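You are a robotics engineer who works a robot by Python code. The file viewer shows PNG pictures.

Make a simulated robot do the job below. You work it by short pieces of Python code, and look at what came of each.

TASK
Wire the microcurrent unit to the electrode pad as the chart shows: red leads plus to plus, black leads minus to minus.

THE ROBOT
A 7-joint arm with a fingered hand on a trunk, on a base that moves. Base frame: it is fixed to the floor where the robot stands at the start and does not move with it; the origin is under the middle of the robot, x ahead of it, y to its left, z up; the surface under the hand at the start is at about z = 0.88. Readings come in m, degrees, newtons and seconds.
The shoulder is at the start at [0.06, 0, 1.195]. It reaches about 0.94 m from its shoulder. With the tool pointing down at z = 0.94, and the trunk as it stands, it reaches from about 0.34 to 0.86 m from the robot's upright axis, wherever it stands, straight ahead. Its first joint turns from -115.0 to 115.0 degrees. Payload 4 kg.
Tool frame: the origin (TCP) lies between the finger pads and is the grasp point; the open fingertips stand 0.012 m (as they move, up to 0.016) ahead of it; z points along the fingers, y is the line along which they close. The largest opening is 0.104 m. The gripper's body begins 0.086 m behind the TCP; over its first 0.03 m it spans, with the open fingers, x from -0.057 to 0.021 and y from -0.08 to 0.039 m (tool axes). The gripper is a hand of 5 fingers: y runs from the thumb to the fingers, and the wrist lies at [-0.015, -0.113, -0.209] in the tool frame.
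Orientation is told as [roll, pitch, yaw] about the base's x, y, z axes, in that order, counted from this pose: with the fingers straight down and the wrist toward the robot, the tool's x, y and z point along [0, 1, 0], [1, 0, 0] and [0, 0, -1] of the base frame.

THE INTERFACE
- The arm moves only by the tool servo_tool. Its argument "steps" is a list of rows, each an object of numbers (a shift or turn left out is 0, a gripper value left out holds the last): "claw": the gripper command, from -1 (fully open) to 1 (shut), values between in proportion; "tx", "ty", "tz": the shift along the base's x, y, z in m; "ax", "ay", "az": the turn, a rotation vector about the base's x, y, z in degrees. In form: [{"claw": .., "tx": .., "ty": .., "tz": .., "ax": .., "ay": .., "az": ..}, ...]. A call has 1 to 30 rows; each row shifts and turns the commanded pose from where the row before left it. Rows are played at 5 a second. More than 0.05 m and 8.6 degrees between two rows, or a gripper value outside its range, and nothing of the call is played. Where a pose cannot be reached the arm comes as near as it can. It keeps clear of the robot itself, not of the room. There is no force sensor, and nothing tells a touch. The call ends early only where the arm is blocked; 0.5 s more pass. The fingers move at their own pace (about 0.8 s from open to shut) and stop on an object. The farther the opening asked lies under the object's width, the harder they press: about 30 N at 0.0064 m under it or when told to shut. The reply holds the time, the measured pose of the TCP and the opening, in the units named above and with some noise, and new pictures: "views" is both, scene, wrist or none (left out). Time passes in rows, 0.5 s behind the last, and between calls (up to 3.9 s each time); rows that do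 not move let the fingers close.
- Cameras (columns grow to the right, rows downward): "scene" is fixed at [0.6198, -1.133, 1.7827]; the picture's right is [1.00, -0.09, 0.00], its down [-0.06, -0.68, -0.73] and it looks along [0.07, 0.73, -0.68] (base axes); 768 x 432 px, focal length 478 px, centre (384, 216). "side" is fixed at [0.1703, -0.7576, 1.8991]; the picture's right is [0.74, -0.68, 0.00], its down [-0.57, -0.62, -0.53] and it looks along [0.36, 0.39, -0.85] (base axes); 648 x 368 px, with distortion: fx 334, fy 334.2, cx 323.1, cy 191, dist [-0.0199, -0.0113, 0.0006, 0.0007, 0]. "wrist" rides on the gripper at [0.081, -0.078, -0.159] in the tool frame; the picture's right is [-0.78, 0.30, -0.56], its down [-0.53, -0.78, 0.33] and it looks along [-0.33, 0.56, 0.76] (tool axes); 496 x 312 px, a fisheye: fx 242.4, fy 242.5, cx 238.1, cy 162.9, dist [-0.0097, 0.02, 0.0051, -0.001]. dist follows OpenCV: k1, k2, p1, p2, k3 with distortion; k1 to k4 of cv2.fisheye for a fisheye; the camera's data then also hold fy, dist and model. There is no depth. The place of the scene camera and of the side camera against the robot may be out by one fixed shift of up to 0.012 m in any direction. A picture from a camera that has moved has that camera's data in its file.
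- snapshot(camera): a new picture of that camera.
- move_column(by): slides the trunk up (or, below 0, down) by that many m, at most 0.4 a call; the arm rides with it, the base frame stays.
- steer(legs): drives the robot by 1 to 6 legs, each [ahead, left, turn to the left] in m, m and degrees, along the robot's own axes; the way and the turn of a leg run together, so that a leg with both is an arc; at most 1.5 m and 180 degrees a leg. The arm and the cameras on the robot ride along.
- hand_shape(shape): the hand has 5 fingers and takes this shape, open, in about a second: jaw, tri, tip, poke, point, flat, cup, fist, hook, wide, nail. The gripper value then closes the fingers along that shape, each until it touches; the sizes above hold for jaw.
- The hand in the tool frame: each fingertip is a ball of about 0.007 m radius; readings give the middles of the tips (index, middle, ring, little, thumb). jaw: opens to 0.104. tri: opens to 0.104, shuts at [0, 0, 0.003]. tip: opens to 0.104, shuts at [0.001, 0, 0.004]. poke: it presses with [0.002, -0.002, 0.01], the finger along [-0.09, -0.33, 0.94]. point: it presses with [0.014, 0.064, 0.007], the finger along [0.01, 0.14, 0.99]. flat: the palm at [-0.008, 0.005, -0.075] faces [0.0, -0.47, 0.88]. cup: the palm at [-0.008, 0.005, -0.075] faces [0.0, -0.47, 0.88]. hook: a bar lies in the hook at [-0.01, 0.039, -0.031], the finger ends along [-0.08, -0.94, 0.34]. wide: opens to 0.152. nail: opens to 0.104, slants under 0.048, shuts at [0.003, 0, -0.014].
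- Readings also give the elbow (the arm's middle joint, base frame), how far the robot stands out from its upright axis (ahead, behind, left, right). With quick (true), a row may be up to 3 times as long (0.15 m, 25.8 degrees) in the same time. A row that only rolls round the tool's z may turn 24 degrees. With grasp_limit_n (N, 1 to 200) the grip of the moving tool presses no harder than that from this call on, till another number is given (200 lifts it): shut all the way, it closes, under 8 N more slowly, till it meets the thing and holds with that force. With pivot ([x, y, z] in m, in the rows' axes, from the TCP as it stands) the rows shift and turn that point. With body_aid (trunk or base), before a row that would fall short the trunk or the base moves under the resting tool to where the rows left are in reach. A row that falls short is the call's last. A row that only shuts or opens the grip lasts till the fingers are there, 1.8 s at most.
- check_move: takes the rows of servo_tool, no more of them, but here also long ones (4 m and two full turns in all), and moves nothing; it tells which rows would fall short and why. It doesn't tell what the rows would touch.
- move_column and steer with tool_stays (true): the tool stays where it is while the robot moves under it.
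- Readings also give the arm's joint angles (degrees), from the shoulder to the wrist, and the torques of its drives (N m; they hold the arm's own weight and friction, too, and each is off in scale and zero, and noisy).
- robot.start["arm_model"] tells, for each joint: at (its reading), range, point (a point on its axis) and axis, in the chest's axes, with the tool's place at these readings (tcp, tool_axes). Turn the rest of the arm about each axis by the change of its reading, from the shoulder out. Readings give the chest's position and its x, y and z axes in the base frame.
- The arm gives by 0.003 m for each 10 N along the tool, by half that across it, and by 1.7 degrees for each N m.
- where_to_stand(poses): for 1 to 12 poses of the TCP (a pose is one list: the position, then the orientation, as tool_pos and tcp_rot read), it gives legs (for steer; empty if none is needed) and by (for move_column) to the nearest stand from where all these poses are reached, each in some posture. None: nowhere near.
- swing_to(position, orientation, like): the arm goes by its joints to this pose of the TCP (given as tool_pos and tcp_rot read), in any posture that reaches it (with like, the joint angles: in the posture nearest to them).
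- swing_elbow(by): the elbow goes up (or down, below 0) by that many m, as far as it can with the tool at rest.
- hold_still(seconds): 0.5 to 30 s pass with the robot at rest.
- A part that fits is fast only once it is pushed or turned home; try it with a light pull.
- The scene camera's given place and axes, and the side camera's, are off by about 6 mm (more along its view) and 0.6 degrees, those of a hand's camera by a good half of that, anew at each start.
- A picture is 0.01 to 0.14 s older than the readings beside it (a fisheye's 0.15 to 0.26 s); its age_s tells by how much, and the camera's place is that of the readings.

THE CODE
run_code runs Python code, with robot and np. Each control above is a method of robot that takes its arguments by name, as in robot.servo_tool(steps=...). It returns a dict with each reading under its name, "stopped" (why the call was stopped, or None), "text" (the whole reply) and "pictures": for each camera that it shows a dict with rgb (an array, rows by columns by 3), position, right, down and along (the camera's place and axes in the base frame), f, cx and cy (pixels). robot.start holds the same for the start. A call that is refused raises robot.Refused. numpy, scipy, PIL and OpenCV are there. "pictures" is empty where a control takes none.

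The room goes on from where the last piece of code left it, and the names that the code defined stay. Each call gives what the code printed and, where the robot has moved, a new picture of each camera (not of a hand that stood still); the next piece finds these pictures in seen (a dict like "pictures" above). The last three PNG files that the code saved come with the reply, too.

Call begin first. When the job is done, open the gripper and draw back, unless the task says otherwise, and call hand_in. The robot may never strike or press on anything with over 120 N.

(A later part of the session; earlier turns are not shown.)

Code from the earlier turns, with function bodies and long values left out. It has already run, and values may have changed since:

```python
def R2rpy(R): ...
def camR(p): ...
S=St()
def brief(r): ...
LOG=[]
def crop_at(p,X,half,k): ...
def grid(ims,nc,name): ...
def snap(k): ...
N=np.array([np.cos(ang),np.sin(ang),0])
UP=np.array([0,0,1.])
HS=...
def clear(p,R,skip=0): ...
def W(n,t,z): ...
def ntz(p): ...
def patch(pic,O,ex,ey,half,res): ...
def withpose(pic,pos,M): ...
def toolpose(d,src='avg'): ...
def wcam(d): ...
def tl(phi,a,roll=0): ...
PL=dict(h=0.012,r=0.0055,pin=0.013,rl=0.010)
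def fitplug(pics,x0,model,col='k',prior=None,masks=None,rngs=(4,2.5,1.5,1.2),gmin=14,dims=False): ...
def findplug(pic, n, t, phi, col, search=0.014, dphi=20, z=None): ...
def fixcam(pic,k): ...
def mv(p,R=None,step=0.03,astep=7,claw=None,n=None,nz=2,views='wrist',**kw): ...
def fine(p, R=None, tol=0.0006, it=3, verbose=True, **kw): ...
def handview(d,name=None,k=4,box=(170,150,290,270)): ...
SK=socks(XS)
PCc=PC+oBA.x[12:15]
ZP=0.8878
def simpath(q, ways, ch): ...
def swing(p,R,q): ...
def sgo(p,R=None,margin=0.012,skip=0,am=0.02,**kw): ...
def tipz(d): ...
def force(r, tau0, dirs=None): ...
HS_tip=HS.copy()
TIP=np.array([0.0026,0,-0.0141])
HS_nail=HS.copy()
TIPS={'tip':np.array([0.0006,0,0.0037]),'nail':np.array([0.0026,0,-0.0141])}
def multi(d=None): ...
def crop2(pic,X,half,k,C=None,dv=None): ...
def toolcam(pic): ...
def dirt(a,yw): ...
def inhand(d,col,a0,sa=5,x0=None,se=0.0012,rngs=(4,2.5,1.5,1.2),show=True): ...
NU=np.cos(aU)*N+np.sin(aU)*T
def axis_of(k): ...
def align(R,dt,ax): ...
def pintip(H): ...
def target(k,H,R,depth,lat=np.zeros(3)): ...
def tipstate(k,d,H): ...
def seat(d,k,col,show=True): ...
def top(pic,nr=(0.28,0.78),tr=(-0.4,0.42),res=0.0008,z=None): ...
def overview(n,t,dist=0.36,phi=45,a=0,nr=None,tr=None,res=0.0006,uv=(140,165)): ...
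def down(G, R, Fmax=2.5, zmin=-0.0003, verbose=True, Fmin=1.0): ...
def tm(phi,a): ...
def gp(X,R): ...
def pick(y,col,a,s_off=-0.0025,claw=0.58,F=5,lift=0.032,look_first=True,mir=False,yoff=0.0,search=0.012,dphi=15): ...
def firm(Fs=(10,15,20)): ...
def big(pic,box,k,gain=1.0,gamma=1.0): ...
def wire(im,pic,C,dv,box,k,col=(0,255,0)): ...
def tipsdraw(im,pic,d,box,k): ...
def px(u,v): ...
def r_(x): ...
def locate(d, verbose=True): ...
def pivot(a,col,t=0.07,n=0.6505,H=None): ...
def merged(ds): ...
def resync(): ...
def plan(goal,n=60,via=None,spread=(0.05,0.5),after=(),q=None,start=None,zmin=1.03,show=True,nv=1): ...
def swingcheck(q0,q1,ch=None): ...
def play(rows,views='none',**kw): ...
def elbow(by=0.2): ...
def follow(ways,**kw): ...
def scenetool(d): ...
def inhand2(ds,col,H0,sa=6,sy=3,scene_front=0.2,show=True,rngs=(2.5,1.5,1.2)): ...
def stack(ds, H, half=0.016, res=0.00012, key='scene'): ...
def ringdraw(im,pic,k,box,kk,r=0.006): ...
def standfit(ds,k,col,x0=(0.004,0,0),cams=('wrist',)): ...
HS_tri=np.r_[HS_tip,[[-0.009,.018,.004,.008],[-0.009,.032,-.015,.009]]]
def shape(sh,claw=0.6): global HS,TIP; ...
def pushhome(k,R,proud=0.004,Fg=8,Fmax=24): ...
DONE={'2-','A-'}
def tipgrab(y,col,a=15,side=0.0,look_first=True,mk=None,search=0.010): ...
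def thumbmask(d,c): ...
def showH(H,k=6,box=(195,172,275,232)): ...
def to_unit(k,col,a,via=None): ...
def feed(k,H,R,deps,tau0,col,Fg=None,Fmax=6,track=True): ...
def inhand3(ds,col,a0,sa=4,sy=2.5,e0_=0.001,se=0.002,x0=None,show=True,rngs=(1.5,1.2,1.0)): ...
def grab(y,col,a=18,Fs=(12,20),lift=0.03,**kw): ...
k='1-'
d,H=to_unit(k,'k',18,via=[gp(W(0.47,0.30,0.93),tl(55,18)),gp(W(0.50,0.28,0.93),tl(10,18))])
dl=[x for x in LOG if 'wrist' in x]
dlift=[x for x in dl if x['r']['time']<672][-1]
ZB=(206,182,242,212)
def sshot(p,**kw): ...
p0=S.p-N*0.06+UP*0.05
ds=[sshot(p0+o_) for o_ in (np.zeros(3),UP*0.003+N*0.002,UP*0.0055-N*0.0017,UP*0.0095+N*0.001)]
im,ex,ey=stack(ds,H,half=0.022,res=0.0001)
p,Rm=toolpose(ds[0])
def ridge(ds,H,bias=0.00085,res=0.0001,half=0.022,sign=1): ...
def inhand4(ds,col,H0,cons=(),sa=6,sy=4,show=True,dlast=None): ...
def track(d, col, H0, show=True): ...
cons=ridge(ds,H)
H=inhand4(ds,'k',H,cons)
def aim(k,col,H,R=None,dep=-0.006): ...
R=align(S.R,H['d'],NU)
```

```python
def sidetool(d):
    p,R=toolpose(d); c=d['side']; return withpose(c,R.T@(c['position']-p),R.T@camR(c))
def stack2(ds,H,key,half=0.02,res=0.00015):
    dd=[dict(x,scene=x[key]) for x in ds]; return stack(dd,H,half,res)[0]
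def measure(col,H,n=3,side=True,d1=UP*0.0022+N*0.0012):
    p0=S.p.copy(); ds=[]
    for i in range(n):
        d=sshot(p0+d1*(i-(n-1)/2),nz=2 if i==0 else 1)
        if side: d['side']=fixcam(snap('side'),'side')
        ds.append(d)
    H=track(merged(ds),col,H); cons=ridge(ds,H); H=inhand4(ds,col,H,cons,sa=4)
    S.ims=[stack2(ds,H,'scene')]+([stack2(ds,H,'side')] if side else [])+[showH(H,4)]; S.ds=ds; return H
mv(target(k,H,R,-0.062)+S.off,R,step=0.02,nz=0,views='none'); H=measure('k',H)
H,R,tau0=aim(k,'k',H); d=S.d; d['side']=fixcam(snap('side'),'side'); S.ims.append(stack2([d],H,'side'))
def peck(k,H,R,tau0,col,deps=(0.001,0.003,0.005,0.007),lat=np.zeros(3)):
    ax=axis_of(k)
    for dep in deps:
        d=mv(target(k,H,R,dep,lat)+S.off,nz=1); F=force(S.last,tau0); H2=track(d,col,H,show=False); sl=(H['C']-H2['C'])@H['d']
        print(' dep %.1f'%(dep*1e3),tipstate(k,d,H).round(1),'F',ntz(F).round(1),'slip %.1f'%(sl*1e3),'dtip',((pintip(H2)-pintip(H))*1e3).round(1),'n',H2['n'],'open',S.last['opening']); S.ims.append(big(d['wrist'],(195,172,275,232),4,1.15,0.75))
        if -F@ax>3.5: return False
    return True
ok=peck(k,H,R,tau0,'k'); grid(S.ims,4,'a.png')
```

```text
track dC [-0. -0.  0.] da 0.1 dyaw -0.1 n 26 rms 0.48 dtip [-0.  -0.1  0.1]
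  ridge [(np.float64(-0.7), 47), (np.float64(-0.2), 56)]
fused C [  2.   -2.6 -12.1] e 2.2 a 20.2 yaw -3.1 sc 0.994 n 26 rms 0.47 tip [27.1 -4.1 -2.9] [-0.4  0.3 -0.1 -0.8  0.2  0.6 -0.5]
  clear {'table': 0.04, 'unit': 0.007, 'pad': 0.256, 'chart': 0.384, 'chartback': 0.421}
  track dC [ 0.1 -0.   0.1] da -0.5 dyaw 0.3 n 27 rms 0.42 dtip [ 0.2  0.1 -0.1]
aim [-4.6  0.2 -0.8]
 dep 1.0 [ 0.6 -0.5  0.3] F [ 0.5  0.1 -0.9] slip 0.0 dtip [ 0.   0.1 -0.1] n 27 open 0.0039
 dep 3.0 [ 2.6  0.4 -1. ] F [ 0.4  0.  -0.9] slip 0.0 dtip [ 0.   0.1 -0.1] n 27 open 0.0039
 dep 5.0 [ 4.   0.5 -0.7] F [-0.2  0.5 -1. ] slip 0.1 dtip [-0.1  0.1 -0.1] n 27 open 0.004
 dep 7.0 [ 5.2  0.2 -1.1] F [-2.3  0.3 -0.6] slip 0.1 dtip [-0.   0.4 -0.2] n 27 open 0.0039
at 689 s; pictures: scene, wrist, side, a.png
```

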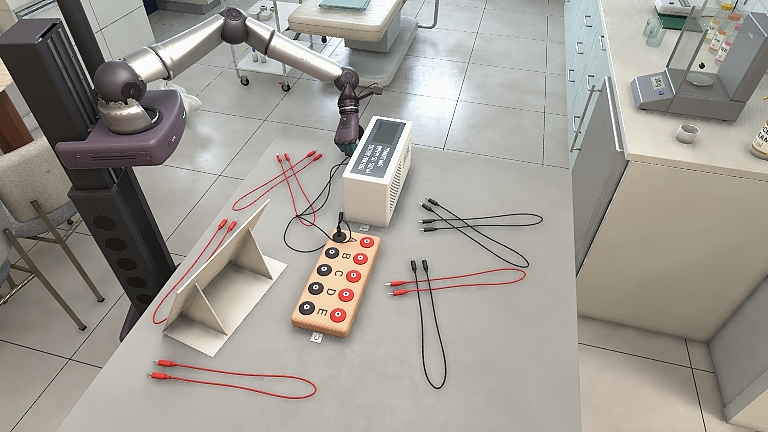

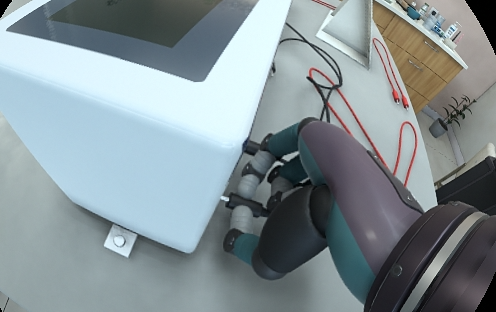

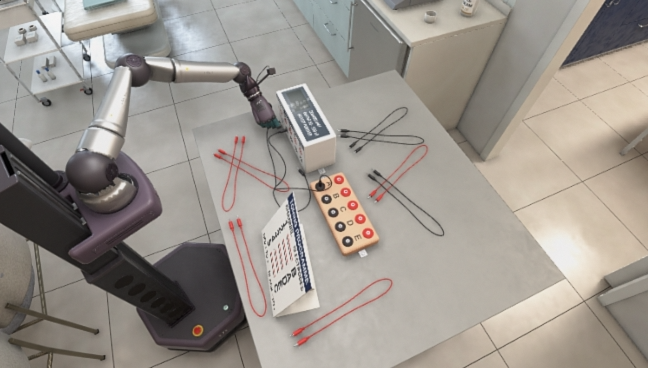

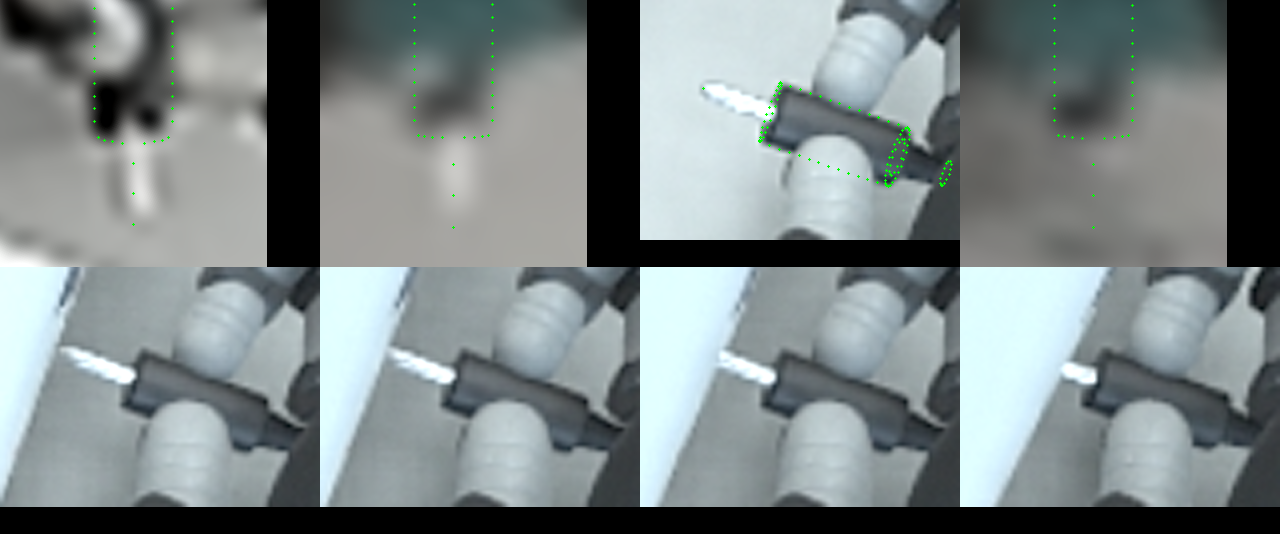

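```python
def drive(k,H,R,tau0,start=0.009,Fmax=20,dmax=0.0185,stop=None):
    ax=axis_of(k); lg=[]; dep=start
    while dep<0.03:
        d=mv(target(k,H,R,dep)+S.off,nz=1); F=force(S.last,tau0); f=-F@ax; p,Rm=toolpose(d); e=p+Rm@pintip(H)-SK[k]; z=e@ax; lat=np.linalg.norm(F+ax*f); lg.append('%.1f/%.1f'%(z*1e3,f)+('(lat %.0f)'%lat if lat>3 else ''))
        if f>Fmax or z>dmax or (stop and z>stop) or lat>8 or (S.shape=='nail' and S.last['opening']<0.0005): break
        dep+=0.002
    print('drive',' '.join(lg),'open',S.last['opening']); S.z=z; return d
def letgo(k,H,R,claw=0.62):
    ax=axis_of(k); mv(target(k,H,R,S.z-0.0003)+S.off,nz=0,views='none'); play([dict(claw=claw)],grasp_limit_n=200)
def leave_unit(k,col):
    mv(S.p+UP*0.02-N*0.008,step=0.007,nz=0,views='none'); d=mv(S.p+UP*0.025-N*0.035,step=0.012)
    sgo(S.p-N*0.01,tl(5,33),margin=0.003); d=mv(S.p); g=seat(d,k,col); crop2(wcam(d),SK[k]-NU*0.01,30,6,SK[k]+NU*(g-PL['h']),NU).save('a.png'); return g
d=drive(k,H,R,tau0); letgo(k,H,R); g=leave_unit(k,'k')
```

```text
drive 6.1/4.8 6.9/9.1 9.2/10.1 10.4/10.2 11.6/12.8 12.2/13.6 15.1/14.7 17.9/12.5 20.4/14.7(lat 4) open 0.0052
seat 1- [-0.8  0.4  1. ] 35 0.27
at 701 s; pictures: scene, wrist, side, a.png
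```

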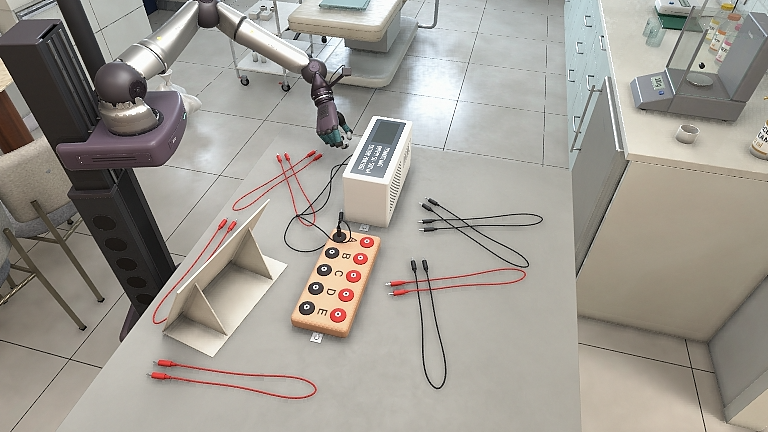

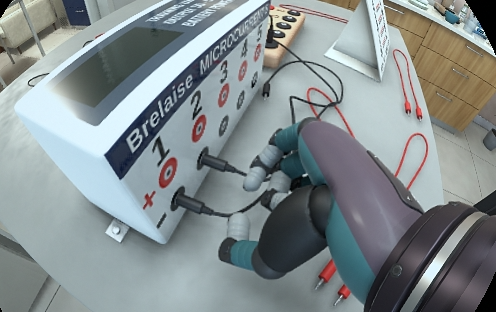

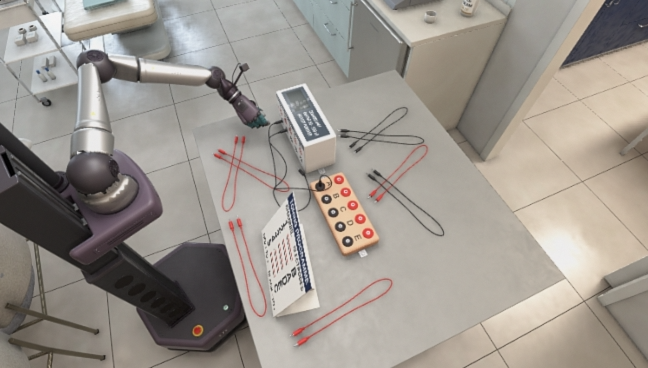

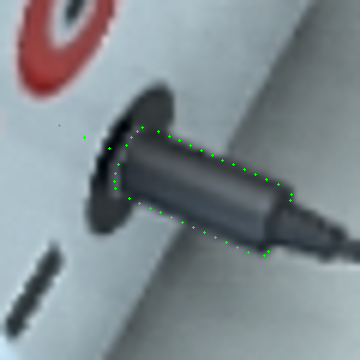

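```python
DONE.add('1-')
TIPS['poke']=np.array([0.0026,0.0003,0.0034]); HS_poke=HS_tip.copy(); HS_poke[0]=[.0026,0,.0034,.008]; HS_poke[1]=[.005,.008,-.018,.009]; HS_poke[2]=[.008,.02,-.035,.01]; HS_poke[3]=[.01,.028,-.05,.01]; HS_poke[6]=[0,-.03,-.03,.012]
def shape(sh,claw=0.6):
    global HS,TIP
    S.last=robot.hand_shape(shape=sh); S.claw=-1; S.shape=sh; TIP=TIPS[sh]; HS={'tip':HS_tip,'nail':HS_nail,'tri':HS_tri,'poke':HS_poke}[sh]
    if claw is not None: play([dict(claw=claw)],grasp_limit_n=200)
sgo(W(0.52,0.15,1.05),margin=0.005); shape('poke',None); print(S.last['fingertips'])
sgo(*gp(W(0.55,-0.01,1.0),tl(10,30))); d=mv(S.p)
y,sc,nn,e=findplug(wcam(d),0.619,0.012,103,'k'); print(y,sc,nn,e)
top(wcam(d),(0.44,0.70),(-0.2,0.14),0.00045).save('a.png')
```

```text
[[0.0015, 0.0052, 0.0037], [-0.0081, -0.005, -0.042], [-0.0249, -0.0065, -0.0498], [-0.0387, -0.0096, -0.0546], [0.0104, 0.0014, -0.0395]]
[  0.6209   0.0146 103.5256] 0.83 36 0.22
at 707 s; pictures: scene, wrist, side, a.png
```

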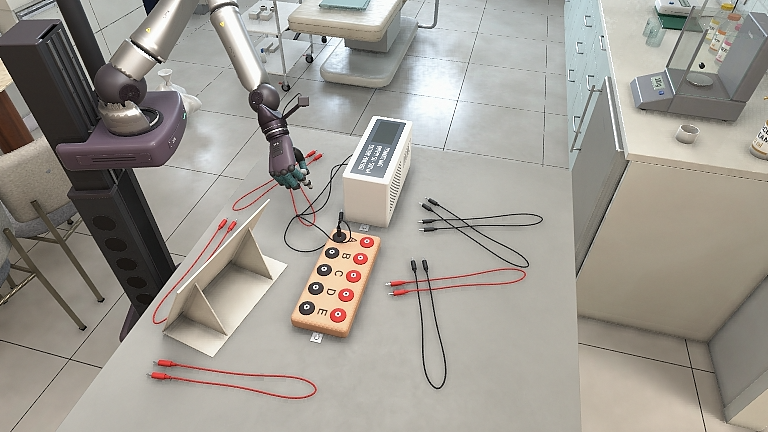

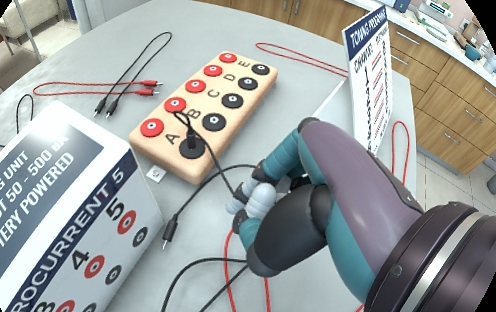

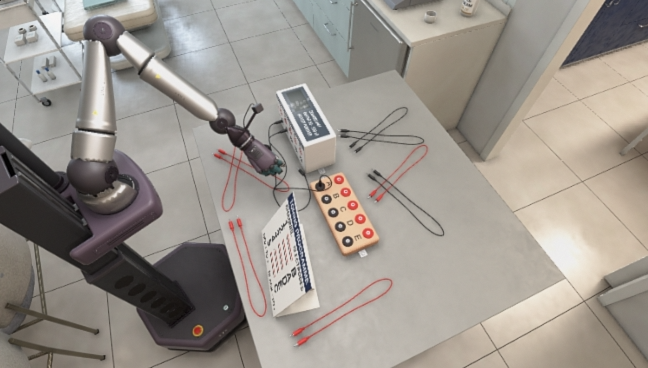

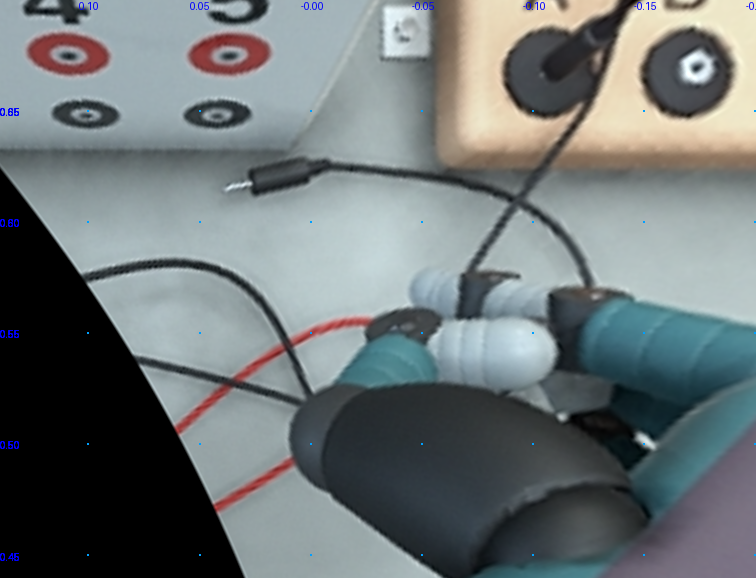

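```python
import inspect
from PIL import Image
for c in ['scene','side','wrist']:
    r=robot.snapshot(camera=c); Image.fromarray(r['pictures'][c]['rgb']).resize((r['pictures'][c]['rgb'].shape[1]*2,r['pictures'][c]['rgb'].shape[0]*2),Image.LANCZOS).save(f'{c}_now.png')
print(r['text'])
```

```text
up (p, box=None, k=3, name='a.png')
rpy2R (r)
R2rpy (R)
camR (p)
Kof (p)
proj (p, X)
ray (p, uv)
onz (p, uv, z)
tri (obs)
A (u, v)
B (u, v)
rows_to (p0, R0_, p, R, step=0.04, astep=7.5, n=None, claw=None)
brief (r)
chk (p, R)
lookpose (target, dist, R, uv=(150, 150))
play (rows, views='none', **kw)
go (p, R=None, step=0.04, astep=7.5, claw=None, n=None, **kw)
crop_at (p, X, half, k)
grid (ims, nc, name)
meas (r=None)
snap (k)
ortho (pic, O, ex, ey, xr, yr, res=0.0003, tick=0.01, lab=True)
projf (p, X)
shot (cams=('wrist',), wait=True)
boxd (P, c, ax, h)
clear (p, R, skip=0)
pathclear (p0, R0_, p1, R1, skip=0)
safego (p, R=None, margin=0.015, skip=0, **kw)
survey (p, R, L)
tilt (phi, a, roll=0)
W (n, t, z)
ntz (p)
patch (pic, O, ex, ey, half, res)
findring (pic, O, ex, ey, search=0.008, res=0.0004)
detect (pic, names=None, search=0.008, thr=0.75, SKs=None)
fk (q, full=False)
toolpose (d, src='avg')
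withpose (pic, pos, M)
socks (x)
ba (src, free=None)
_tp (d, src)
wcam (d)
tl (phi, a, roll=0)
hd (phi)
basis (d)
contour (pic, C, d, h=None, r=None)
chan (pic, col)
edges (img, uv, nr, rng)
fitplug (pics, x0, model, col='k', prior=None, masks=None, rngs=(4, 2.5, 1.5, 1.2), gmin=14, dims=False)
m (x)
flat (y)
findplug (pic, n, t, phi, col, search=0.014, dphi=20, z=None)
calib (pic, X, uv, wt=None)
fixcam (pic, k)
rec (r)
mv (p, R=None, step=0.03, astep=7, claw=None, n=None, nz=2, views='wrist', **kw)
fine (p, R=None, tol=0.0006, it=3, verbose=True, **kw)
handview (d, name=None, k=4, box=(170, 150, 290, 270))
overlay (im, pic, C, dv, box, k, col=(0, 255, 0))
ft ()
free (uv)
det2 (d, search=0.004, thr=0.88)
padR (h, a)
chest (r=None)
armpts (q, ch)
armclear (q, ch)
rod (a, th)
rv (M)
ik (p, R, q, ch, it=40, null=0.0)
qmargin (q)
simpath (q, ways, ch)
postures (ways, ch, n=40, top=4, show=True)
stand (t, z, n=0.0, head=0)
swing (p, R, q)
sgo (p, R=None, margin=0.012, skip=0, am=0.02, **kw)
tipz (d)
force (r, tau0, dirs=None)
touchdown (F=4, step=0.001, nmax=10, dirv=array([-0., -0., -1.]), tau0=None, verbose=True)
look (y, col, a, back=0.035, upz=0.04, claw=0.62, search=0.012, dphi=15)
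shape (sh, claw=0.6)
multi (d=None)
crop2 (pic, X, half, k, C=None, dv=None)
toolcam (pic)
dirt (a, yw)
inhand (d, col, a0, sa=5, x0=None, se=0.0012, rngs=(4, 2.5, 1.5, 1.2), show=True)
axis_of (k)
align (R, dt, ax)
pintip (H)
target (k, H, R, depth, lat=array([0., 0., 0.]))
tipstate (k, d, H)
seat (d, k, col, show=True)
top (pic, nr=(0.28, 0.78), tr=(-0.4, 0.42), res=0.0008, z=None)
pick (y, col, a, s_off=-0.0025, claw=0.58, F=5, lift=0.032, look_first=True, mir=False, yoff=0.0, search=0.012, dphi=15)
overview (n, t, dist=0.36, phi=45, a=0, nr=None, tr=None, res=0.0006, uv=(140, 165))
down (G, R, Fmax=2.5, zmin=-0.0003, verbose=True, Fmin=1.0)
tm (phi, a)
gp (X, R)
firm (Fs=(10, 15, 20))
big (pic, box, k, gain=1.0, gamma=1.0)
wire (im, pic, C, dv, box, k, col=(0, 255, 0))
tipsdraw (im, pic, d, box, k)
px (u, v)
r_ (x)
locate (d, verbose=True)
pivot (a, col, t=0.07, n=0.6505, H=None)
merged (ds)
resync ()
plan (goal, n=60, via=None, spread=(0.05, 0.5), after=(), q=None, start=None, zmin=1.03, show=True, nv=1)
swingcheck (q0, q1, ch=None)
_play (rows, views='none', **kw)
elbow (by=0.2)
follow (ways, **kw)
scenetool (d)
inhand2 (ds, col, H0, sa=6, sy=3, scene_front=0.2, show=True, rngs=(2.5, 1.5, 1.2))
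stack (ds, H, half=0.016, res=0.00012, key='scene')
ringdraw (im, pic, k, box, kk, r=0.006)
standfit (ds, k, col, x0=(0.004, 0, 0), cams=('wrist',))
pushhome (k, R, proud=0.004, Fg=8, Fmax=24)
tipgrab (y, col, a=15, side=0.0, look_first=True, mk=None, search=0.01)
thumbmask (d, c)
inhand3 (ds, col, a0, sa=4, sy=2.5, e0_=0.001, se=0.002, x0=None, show=True, rngs=(1.5, 1.2, 1.0))
showH (H, k=6, box=(195, 172, 275, 232))
to_unit (k, col, a, via=None)
feed (k, H, R, deps, tau0, col, Fg=None, Fmax=6, track=True)
aim (k, col, H, R=None, dep=-0.006)
sshot (p, **kw)
ridge (ds, H, bias=0.00085, res=0.0001, half=0.022, sign=1)
inhand4 (ds, col, H0, cons=(), sa=6, sy=4, show=True, dlast=None)
track (d, col, H0, show=True)
sidetool (d)
stack2 (ds, H, key, half=0.02, res=0.00015)
measure (col, H, n=3, side=True, d1=array([ 0.0011, -0.0004,  0.0022]))
peck (k, H, R, tau0, col, deps=(0.001, 0.003, 0.005, 0.007), lat=array([0., 0., 0.]))
drive (k, H, R, tau0, start=0.009, Fmax=20, dmax=0.0185, stop=None)
letgo (k, H, R, claw=0.62)
leave_unit (k, col)
taken
at 707 s; pictures: scene_now.png, side_now.png, wrist_now.png
```

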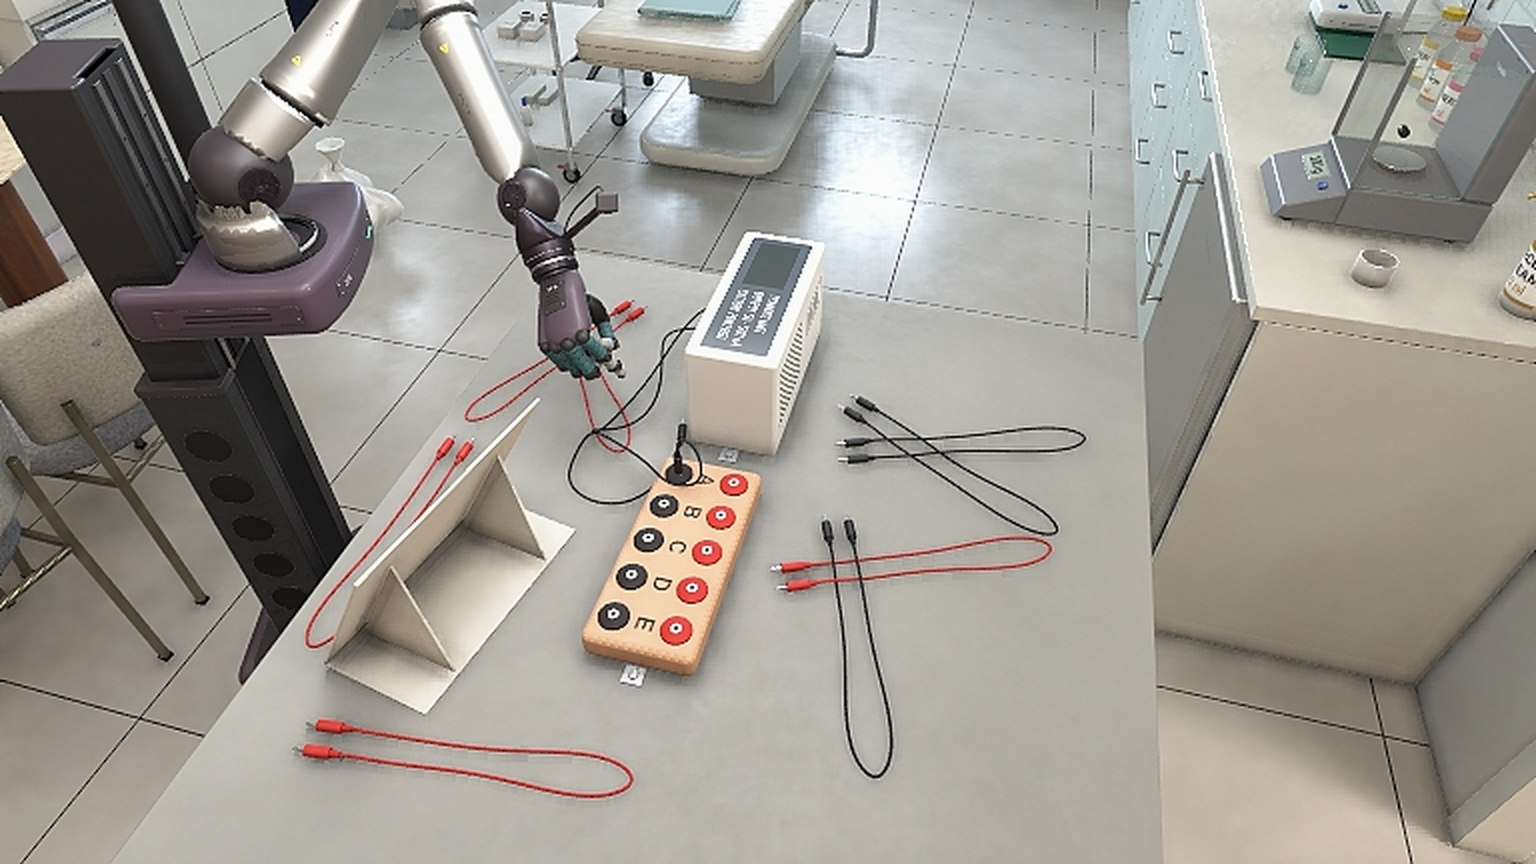

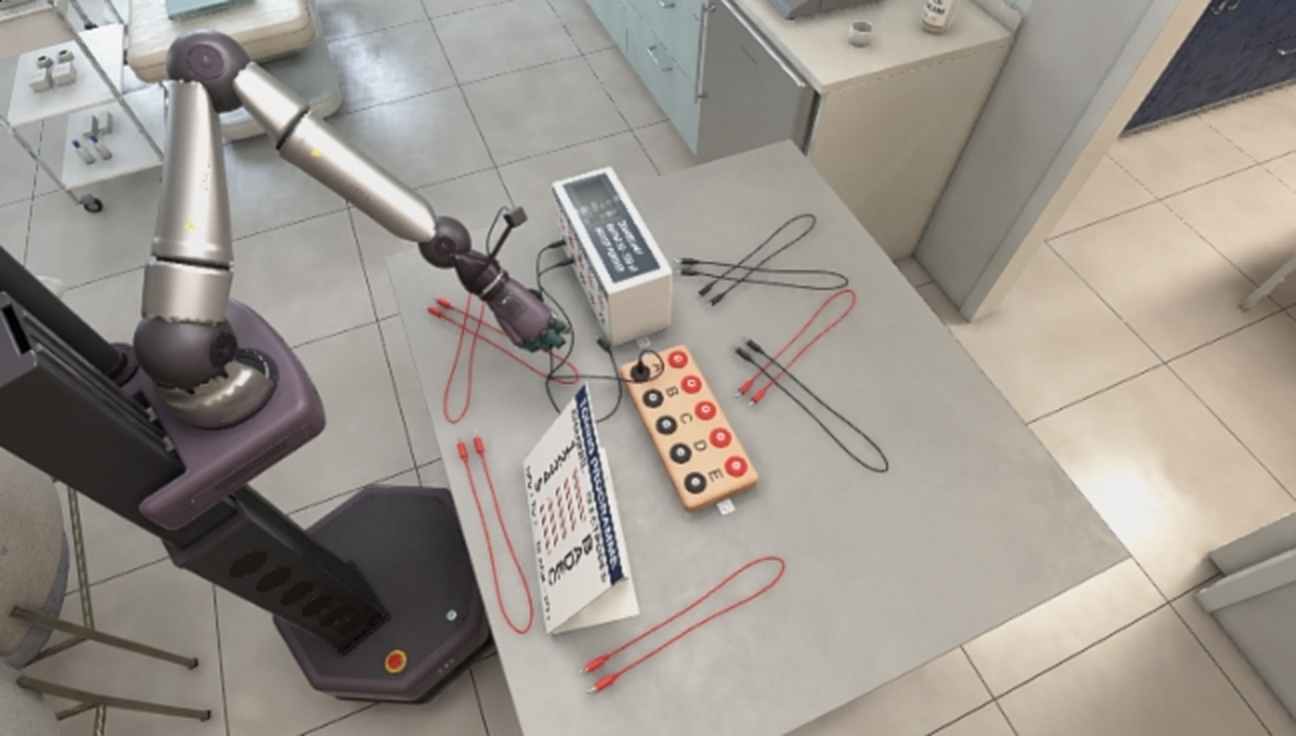

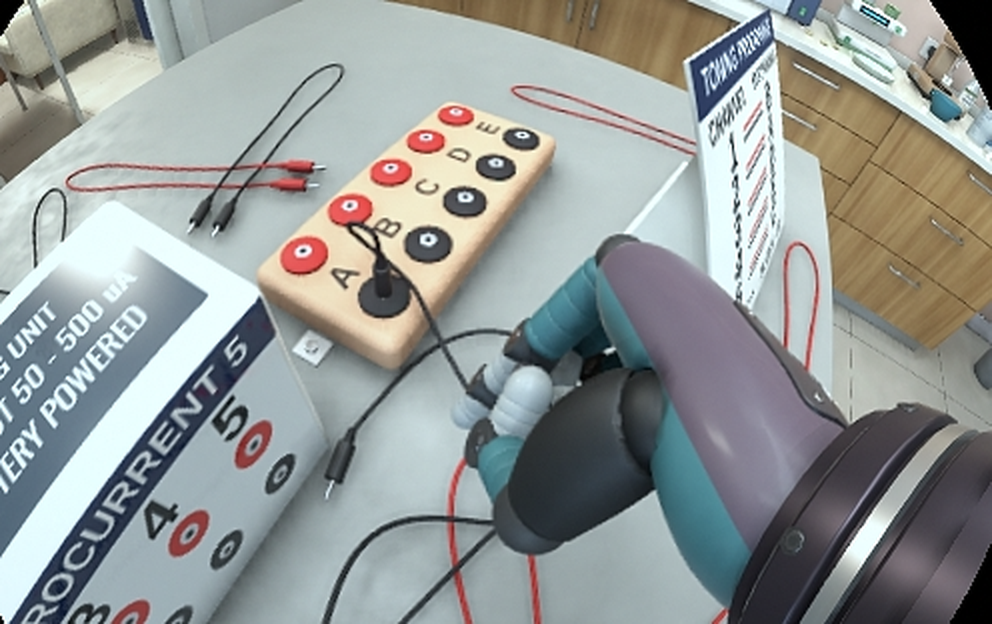

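```python
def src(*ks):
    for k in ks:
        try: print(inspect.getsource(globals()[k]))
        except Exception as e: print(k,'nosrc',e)
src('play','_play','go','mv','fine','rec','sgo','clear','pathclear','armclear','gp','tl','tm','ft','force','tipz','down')
```

```text
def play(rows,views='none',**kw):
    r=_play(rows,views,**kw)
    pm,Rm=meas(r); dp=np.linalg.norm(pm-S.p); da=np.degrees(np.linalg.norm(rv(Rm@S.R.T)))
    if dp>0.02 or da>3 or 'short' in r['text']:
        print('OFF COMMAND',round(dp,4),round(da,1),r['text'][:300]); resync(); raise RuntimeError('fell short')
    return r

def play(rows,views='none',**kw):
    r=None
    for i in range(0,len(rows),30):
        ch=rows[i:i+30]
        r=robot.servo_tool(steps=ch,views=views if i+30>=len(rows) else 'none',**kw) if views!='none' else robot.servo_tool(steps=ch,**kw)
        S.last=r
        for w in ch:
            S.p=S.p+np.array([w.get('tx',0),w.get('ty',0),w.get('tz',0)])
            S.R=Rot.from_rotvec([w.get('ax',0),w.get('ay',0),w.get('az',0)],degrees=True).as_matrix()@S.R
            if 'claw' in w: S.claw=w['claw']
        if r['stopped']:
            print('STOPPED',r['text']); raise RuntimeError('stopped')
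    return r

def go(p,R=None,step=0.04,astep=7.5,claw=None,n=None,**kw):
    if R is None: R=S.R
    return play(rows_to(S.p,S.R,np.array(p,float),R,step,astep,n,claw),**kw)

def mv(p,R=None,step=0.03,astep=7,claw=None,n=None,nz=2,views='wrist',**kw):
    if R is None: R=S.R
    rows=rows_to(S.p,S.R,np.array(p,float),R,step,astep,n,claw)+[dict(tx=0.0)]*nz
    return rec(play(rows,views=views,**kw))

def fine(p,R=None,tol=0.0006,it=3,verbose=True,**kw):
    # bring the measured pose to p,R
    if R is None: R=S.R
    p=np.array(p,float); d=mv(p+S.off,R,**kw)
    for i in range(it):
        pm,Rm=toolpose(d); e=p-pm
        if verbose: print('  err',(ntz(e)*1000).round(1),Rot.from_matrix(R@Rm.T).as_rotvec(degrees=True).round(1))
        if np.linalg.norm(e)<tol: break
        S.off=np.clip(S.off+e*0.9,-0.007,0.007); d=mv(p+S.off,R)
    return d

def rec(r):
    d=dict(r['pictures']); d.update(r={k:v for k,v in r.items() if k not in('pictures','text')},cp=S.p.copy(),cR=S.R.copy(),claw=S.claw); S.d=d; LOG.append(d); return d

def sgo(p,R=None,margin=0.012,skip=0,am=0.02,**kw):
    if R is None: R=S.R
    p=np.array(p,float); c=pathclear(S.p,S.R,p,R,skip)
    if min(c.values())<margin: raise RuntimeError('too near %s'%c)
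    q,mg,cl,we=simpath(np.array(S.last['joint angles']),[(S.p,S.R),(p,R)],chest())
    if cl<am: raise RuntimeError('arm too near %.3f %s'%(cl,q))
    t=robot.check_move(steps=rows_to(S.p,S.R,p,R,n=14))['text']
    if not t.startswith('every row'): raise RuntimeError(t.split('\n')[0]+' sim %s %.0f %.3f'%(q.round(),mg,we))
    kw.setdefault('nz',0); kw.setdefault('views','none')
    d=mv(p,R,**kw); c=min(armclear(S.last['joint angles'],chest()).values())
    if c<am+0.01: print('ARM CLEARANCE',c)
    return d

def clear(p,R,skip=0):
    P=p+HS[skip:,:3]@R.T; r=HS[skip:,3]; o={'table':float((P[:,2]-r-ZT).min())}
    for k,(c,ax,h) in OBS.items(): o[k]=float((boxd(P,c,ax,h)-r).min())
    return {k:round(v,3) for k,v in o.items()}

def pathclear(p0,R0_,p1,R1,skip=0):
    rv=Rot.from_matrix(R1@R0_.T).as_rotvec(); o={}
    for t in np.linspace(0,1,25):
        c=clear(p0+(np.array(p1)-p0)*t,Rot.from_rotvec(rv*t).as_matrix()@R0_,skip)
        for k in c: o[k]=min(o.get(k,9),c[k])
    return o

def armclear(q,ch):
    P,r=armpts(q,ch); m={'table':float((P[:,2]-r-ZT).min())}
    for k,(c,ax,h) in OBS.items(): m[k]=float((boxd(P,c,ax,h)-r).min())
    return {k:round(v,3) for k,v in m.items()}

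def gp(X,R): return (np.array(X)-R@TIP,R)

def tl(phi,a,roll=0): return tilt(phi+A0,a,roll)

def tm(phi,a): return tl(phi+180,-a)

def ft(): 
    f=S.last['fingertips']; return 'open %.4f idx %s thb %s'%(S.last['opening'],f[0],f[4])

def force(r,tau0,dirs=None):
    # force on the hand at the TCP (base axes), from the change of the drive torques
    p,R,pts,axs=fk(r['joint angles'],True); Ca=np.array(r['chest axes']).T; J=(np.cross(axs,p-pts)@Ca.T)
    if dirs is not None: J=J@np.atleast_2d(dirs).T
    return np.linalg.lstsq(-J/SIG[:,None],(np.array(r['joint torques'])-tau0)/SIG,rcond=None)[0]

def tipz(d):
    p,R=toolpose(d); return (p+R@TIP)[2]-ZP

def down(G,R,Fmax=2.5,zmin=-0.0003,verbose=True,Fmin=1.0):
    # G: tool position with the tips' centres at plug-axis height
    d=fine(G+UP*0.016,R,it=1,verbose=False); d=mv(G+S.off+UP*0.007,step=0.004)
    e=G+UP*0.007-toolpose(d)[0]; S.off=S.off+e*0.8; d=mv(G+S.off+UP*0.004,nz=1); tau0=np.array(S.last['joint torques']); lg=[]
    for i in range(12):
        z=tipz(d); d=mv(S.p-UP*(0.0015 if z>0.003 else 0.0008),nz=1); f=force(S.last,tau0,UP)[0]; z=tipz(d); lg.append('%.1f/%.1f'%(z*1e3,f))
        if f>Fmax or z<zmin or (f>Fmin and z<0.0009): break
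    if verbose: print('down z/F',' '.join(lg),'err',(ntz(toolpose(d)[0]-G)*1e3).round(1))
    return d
at 707 s; pictures: none, as the robot has not moved
```

```python
for R in (tl(0,35),tl(10,30),tl(20,25),tl(-10,35),tl(15,35)):
    print(clear(*gp(W(0.638,-0.013,ZP+0.003),R)))
R=tl(5,35); p,_=gp(W(0.60,-0.015,ZP+0.05),R); sgo(p,R,margin=0.004); d=mv(S.p); brief(S.last)
y,sc,nn,e=findplug(wcam(d),0.621,0.0146,103.5,'k'); print(y,sc,nn,e)
top(wcam(d),(0.48,0.72),(-0.16,0.12),0.0004).save('a.png')
```

```text
{'table': 0.001, 'unit': 0.006, 'pad': 0.014, 'chart': 0.145, 'chartback': 0.174}
{'table': 0.001, 'unit': 0.009, 'pad': 0.004, 'chart': 0.136, 'chartback': 0.164}
{'table': 0.001, 'unit': 0.009, 'pad': -0.003, 'chart': 0.131, 'chartback': 0.154}
{'table': 0.001, 'unit': -0.001, 'pad': 0.021, 'chart': 0.155, 'chartback': 0.178}
{'table': 0.001, 'unit': 0.009, 'pad': 0.002, 'chart': 0.13, 'chartback': 0.156}
t 708.5 pos [ 0.5637 -0.2114  0.9393] rot [35.0, -0.1, -104.1] open 0.0 q [-32.6, 68.4, -54.9, 107.1, 23.5, 4.0, 104.2] stop None
[  0.6212   0.0144 103.6342] 0.82 36 0.3
at 709 s; pictures: scene, wrist, side, a.png
```

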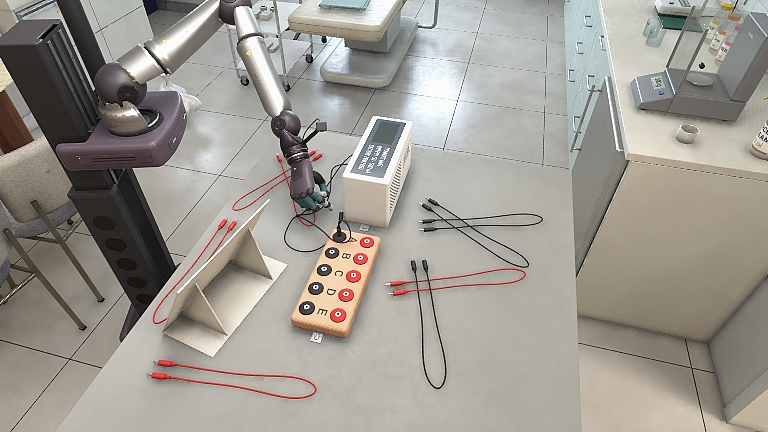

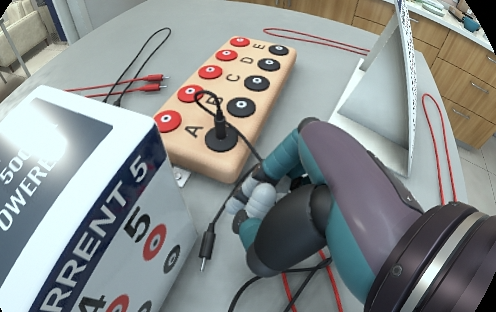

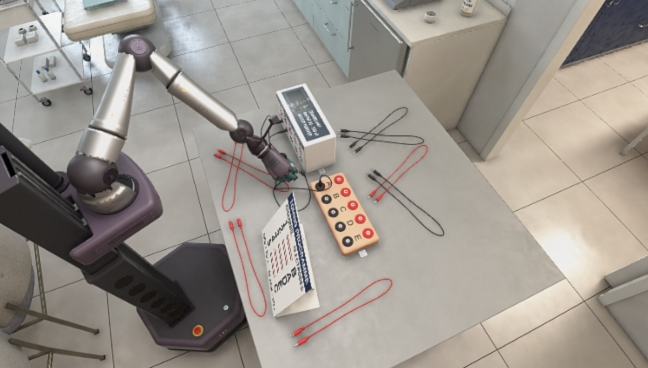

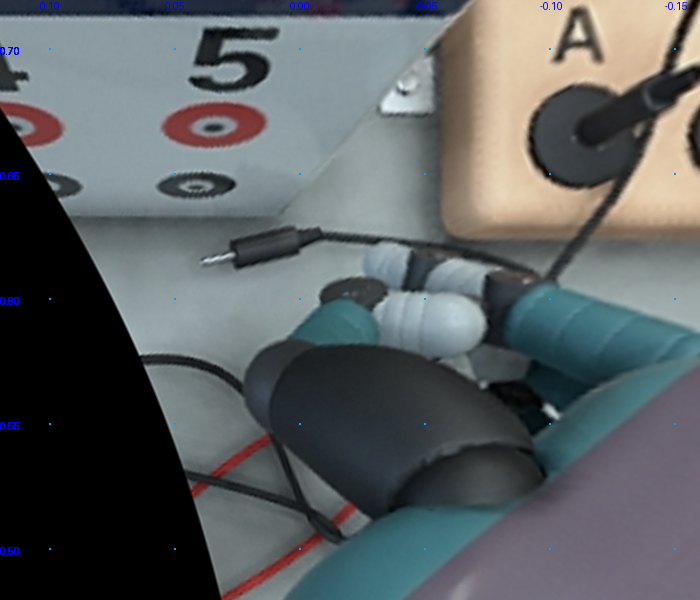

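```python
R=tl(3,35)
sgo(*gp(W(0.640,-0.011,ZP+0.025),R),margin=0.003); d=fine(gp(W(0.640,-0.011,ZP+0.010),R)[0],R,it=1)
d=mv(gp(W(0.640,-0.011,ZP+0.004),R)[0]+S.off,step=0.003); print(tipz(d))
if tipz(d)>0.0035: d=mv(S.p-UP*(tipz(d)-0.003)); print(tipz(d))
ims=[handview(d,k=3,box=(150,140,310,290))]
d=mv(S.p-N*0.03,step=0.008); print(tipz(d)); ims.append(handview(d,k=3,box=(150,140,310,290)))
d=mv(S.p-N*0.03,step=0.008); print(tipz(d)); ims.append(handview(d,k=3,box=(150,140,310,290)))
grid(ims,3,'a.png')
```

```text
err [-1.3  0.4  2.6] [ 0.3  0.1 -0.1]
0.004995224699189449
0.003507522975676025
0.003044168036895667
0.0033158538190403153
at 716 s; pictures: scene, wrist, side, a.png
```

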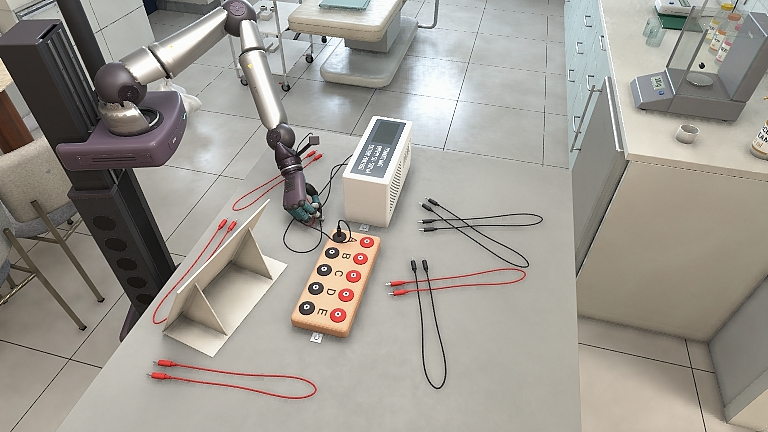

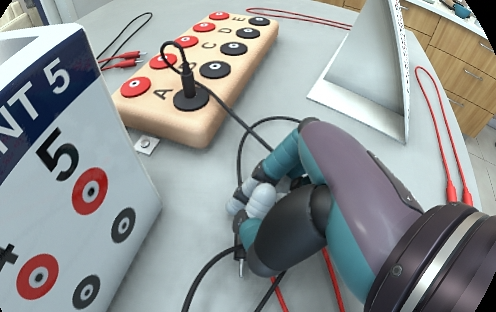

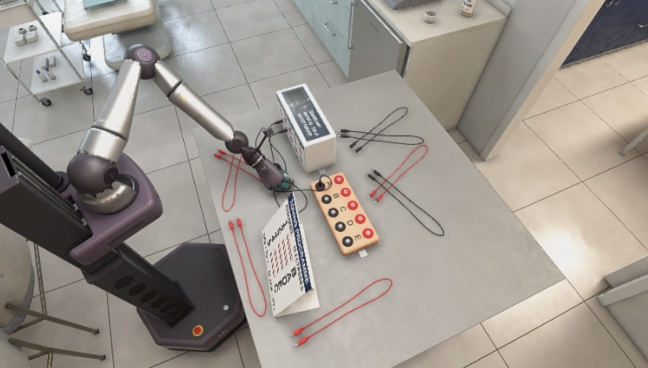

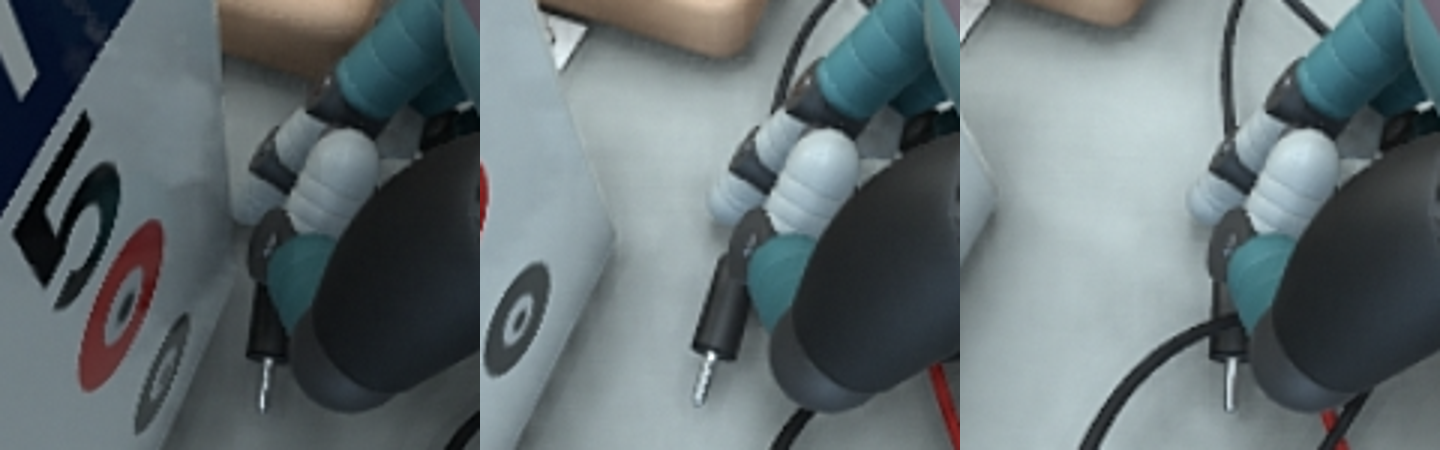

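```python
d=mv(S.p+N*0.012+UP*0.004,step=0.008,nz=0,views='none'); d=mv(S.p+UP*0.06,step=0.015)
im=overview(0.57,0.04,dist=0.30,phi=30,a=10,nr=(0.42,0.74),tr=(-0.2,0.28),res=0.0005); im.save('a.png'); multi(); 
grid([crop_at(S.d['scene'],W(0.57,0.05,ZP),60,6),crop_at(S.d['side'],W(0.57,0.05,ZP),45,8)],2,'b.png')
```

```text
at 722 s; pictures: scene, wrist, side, a.png, b.png
```

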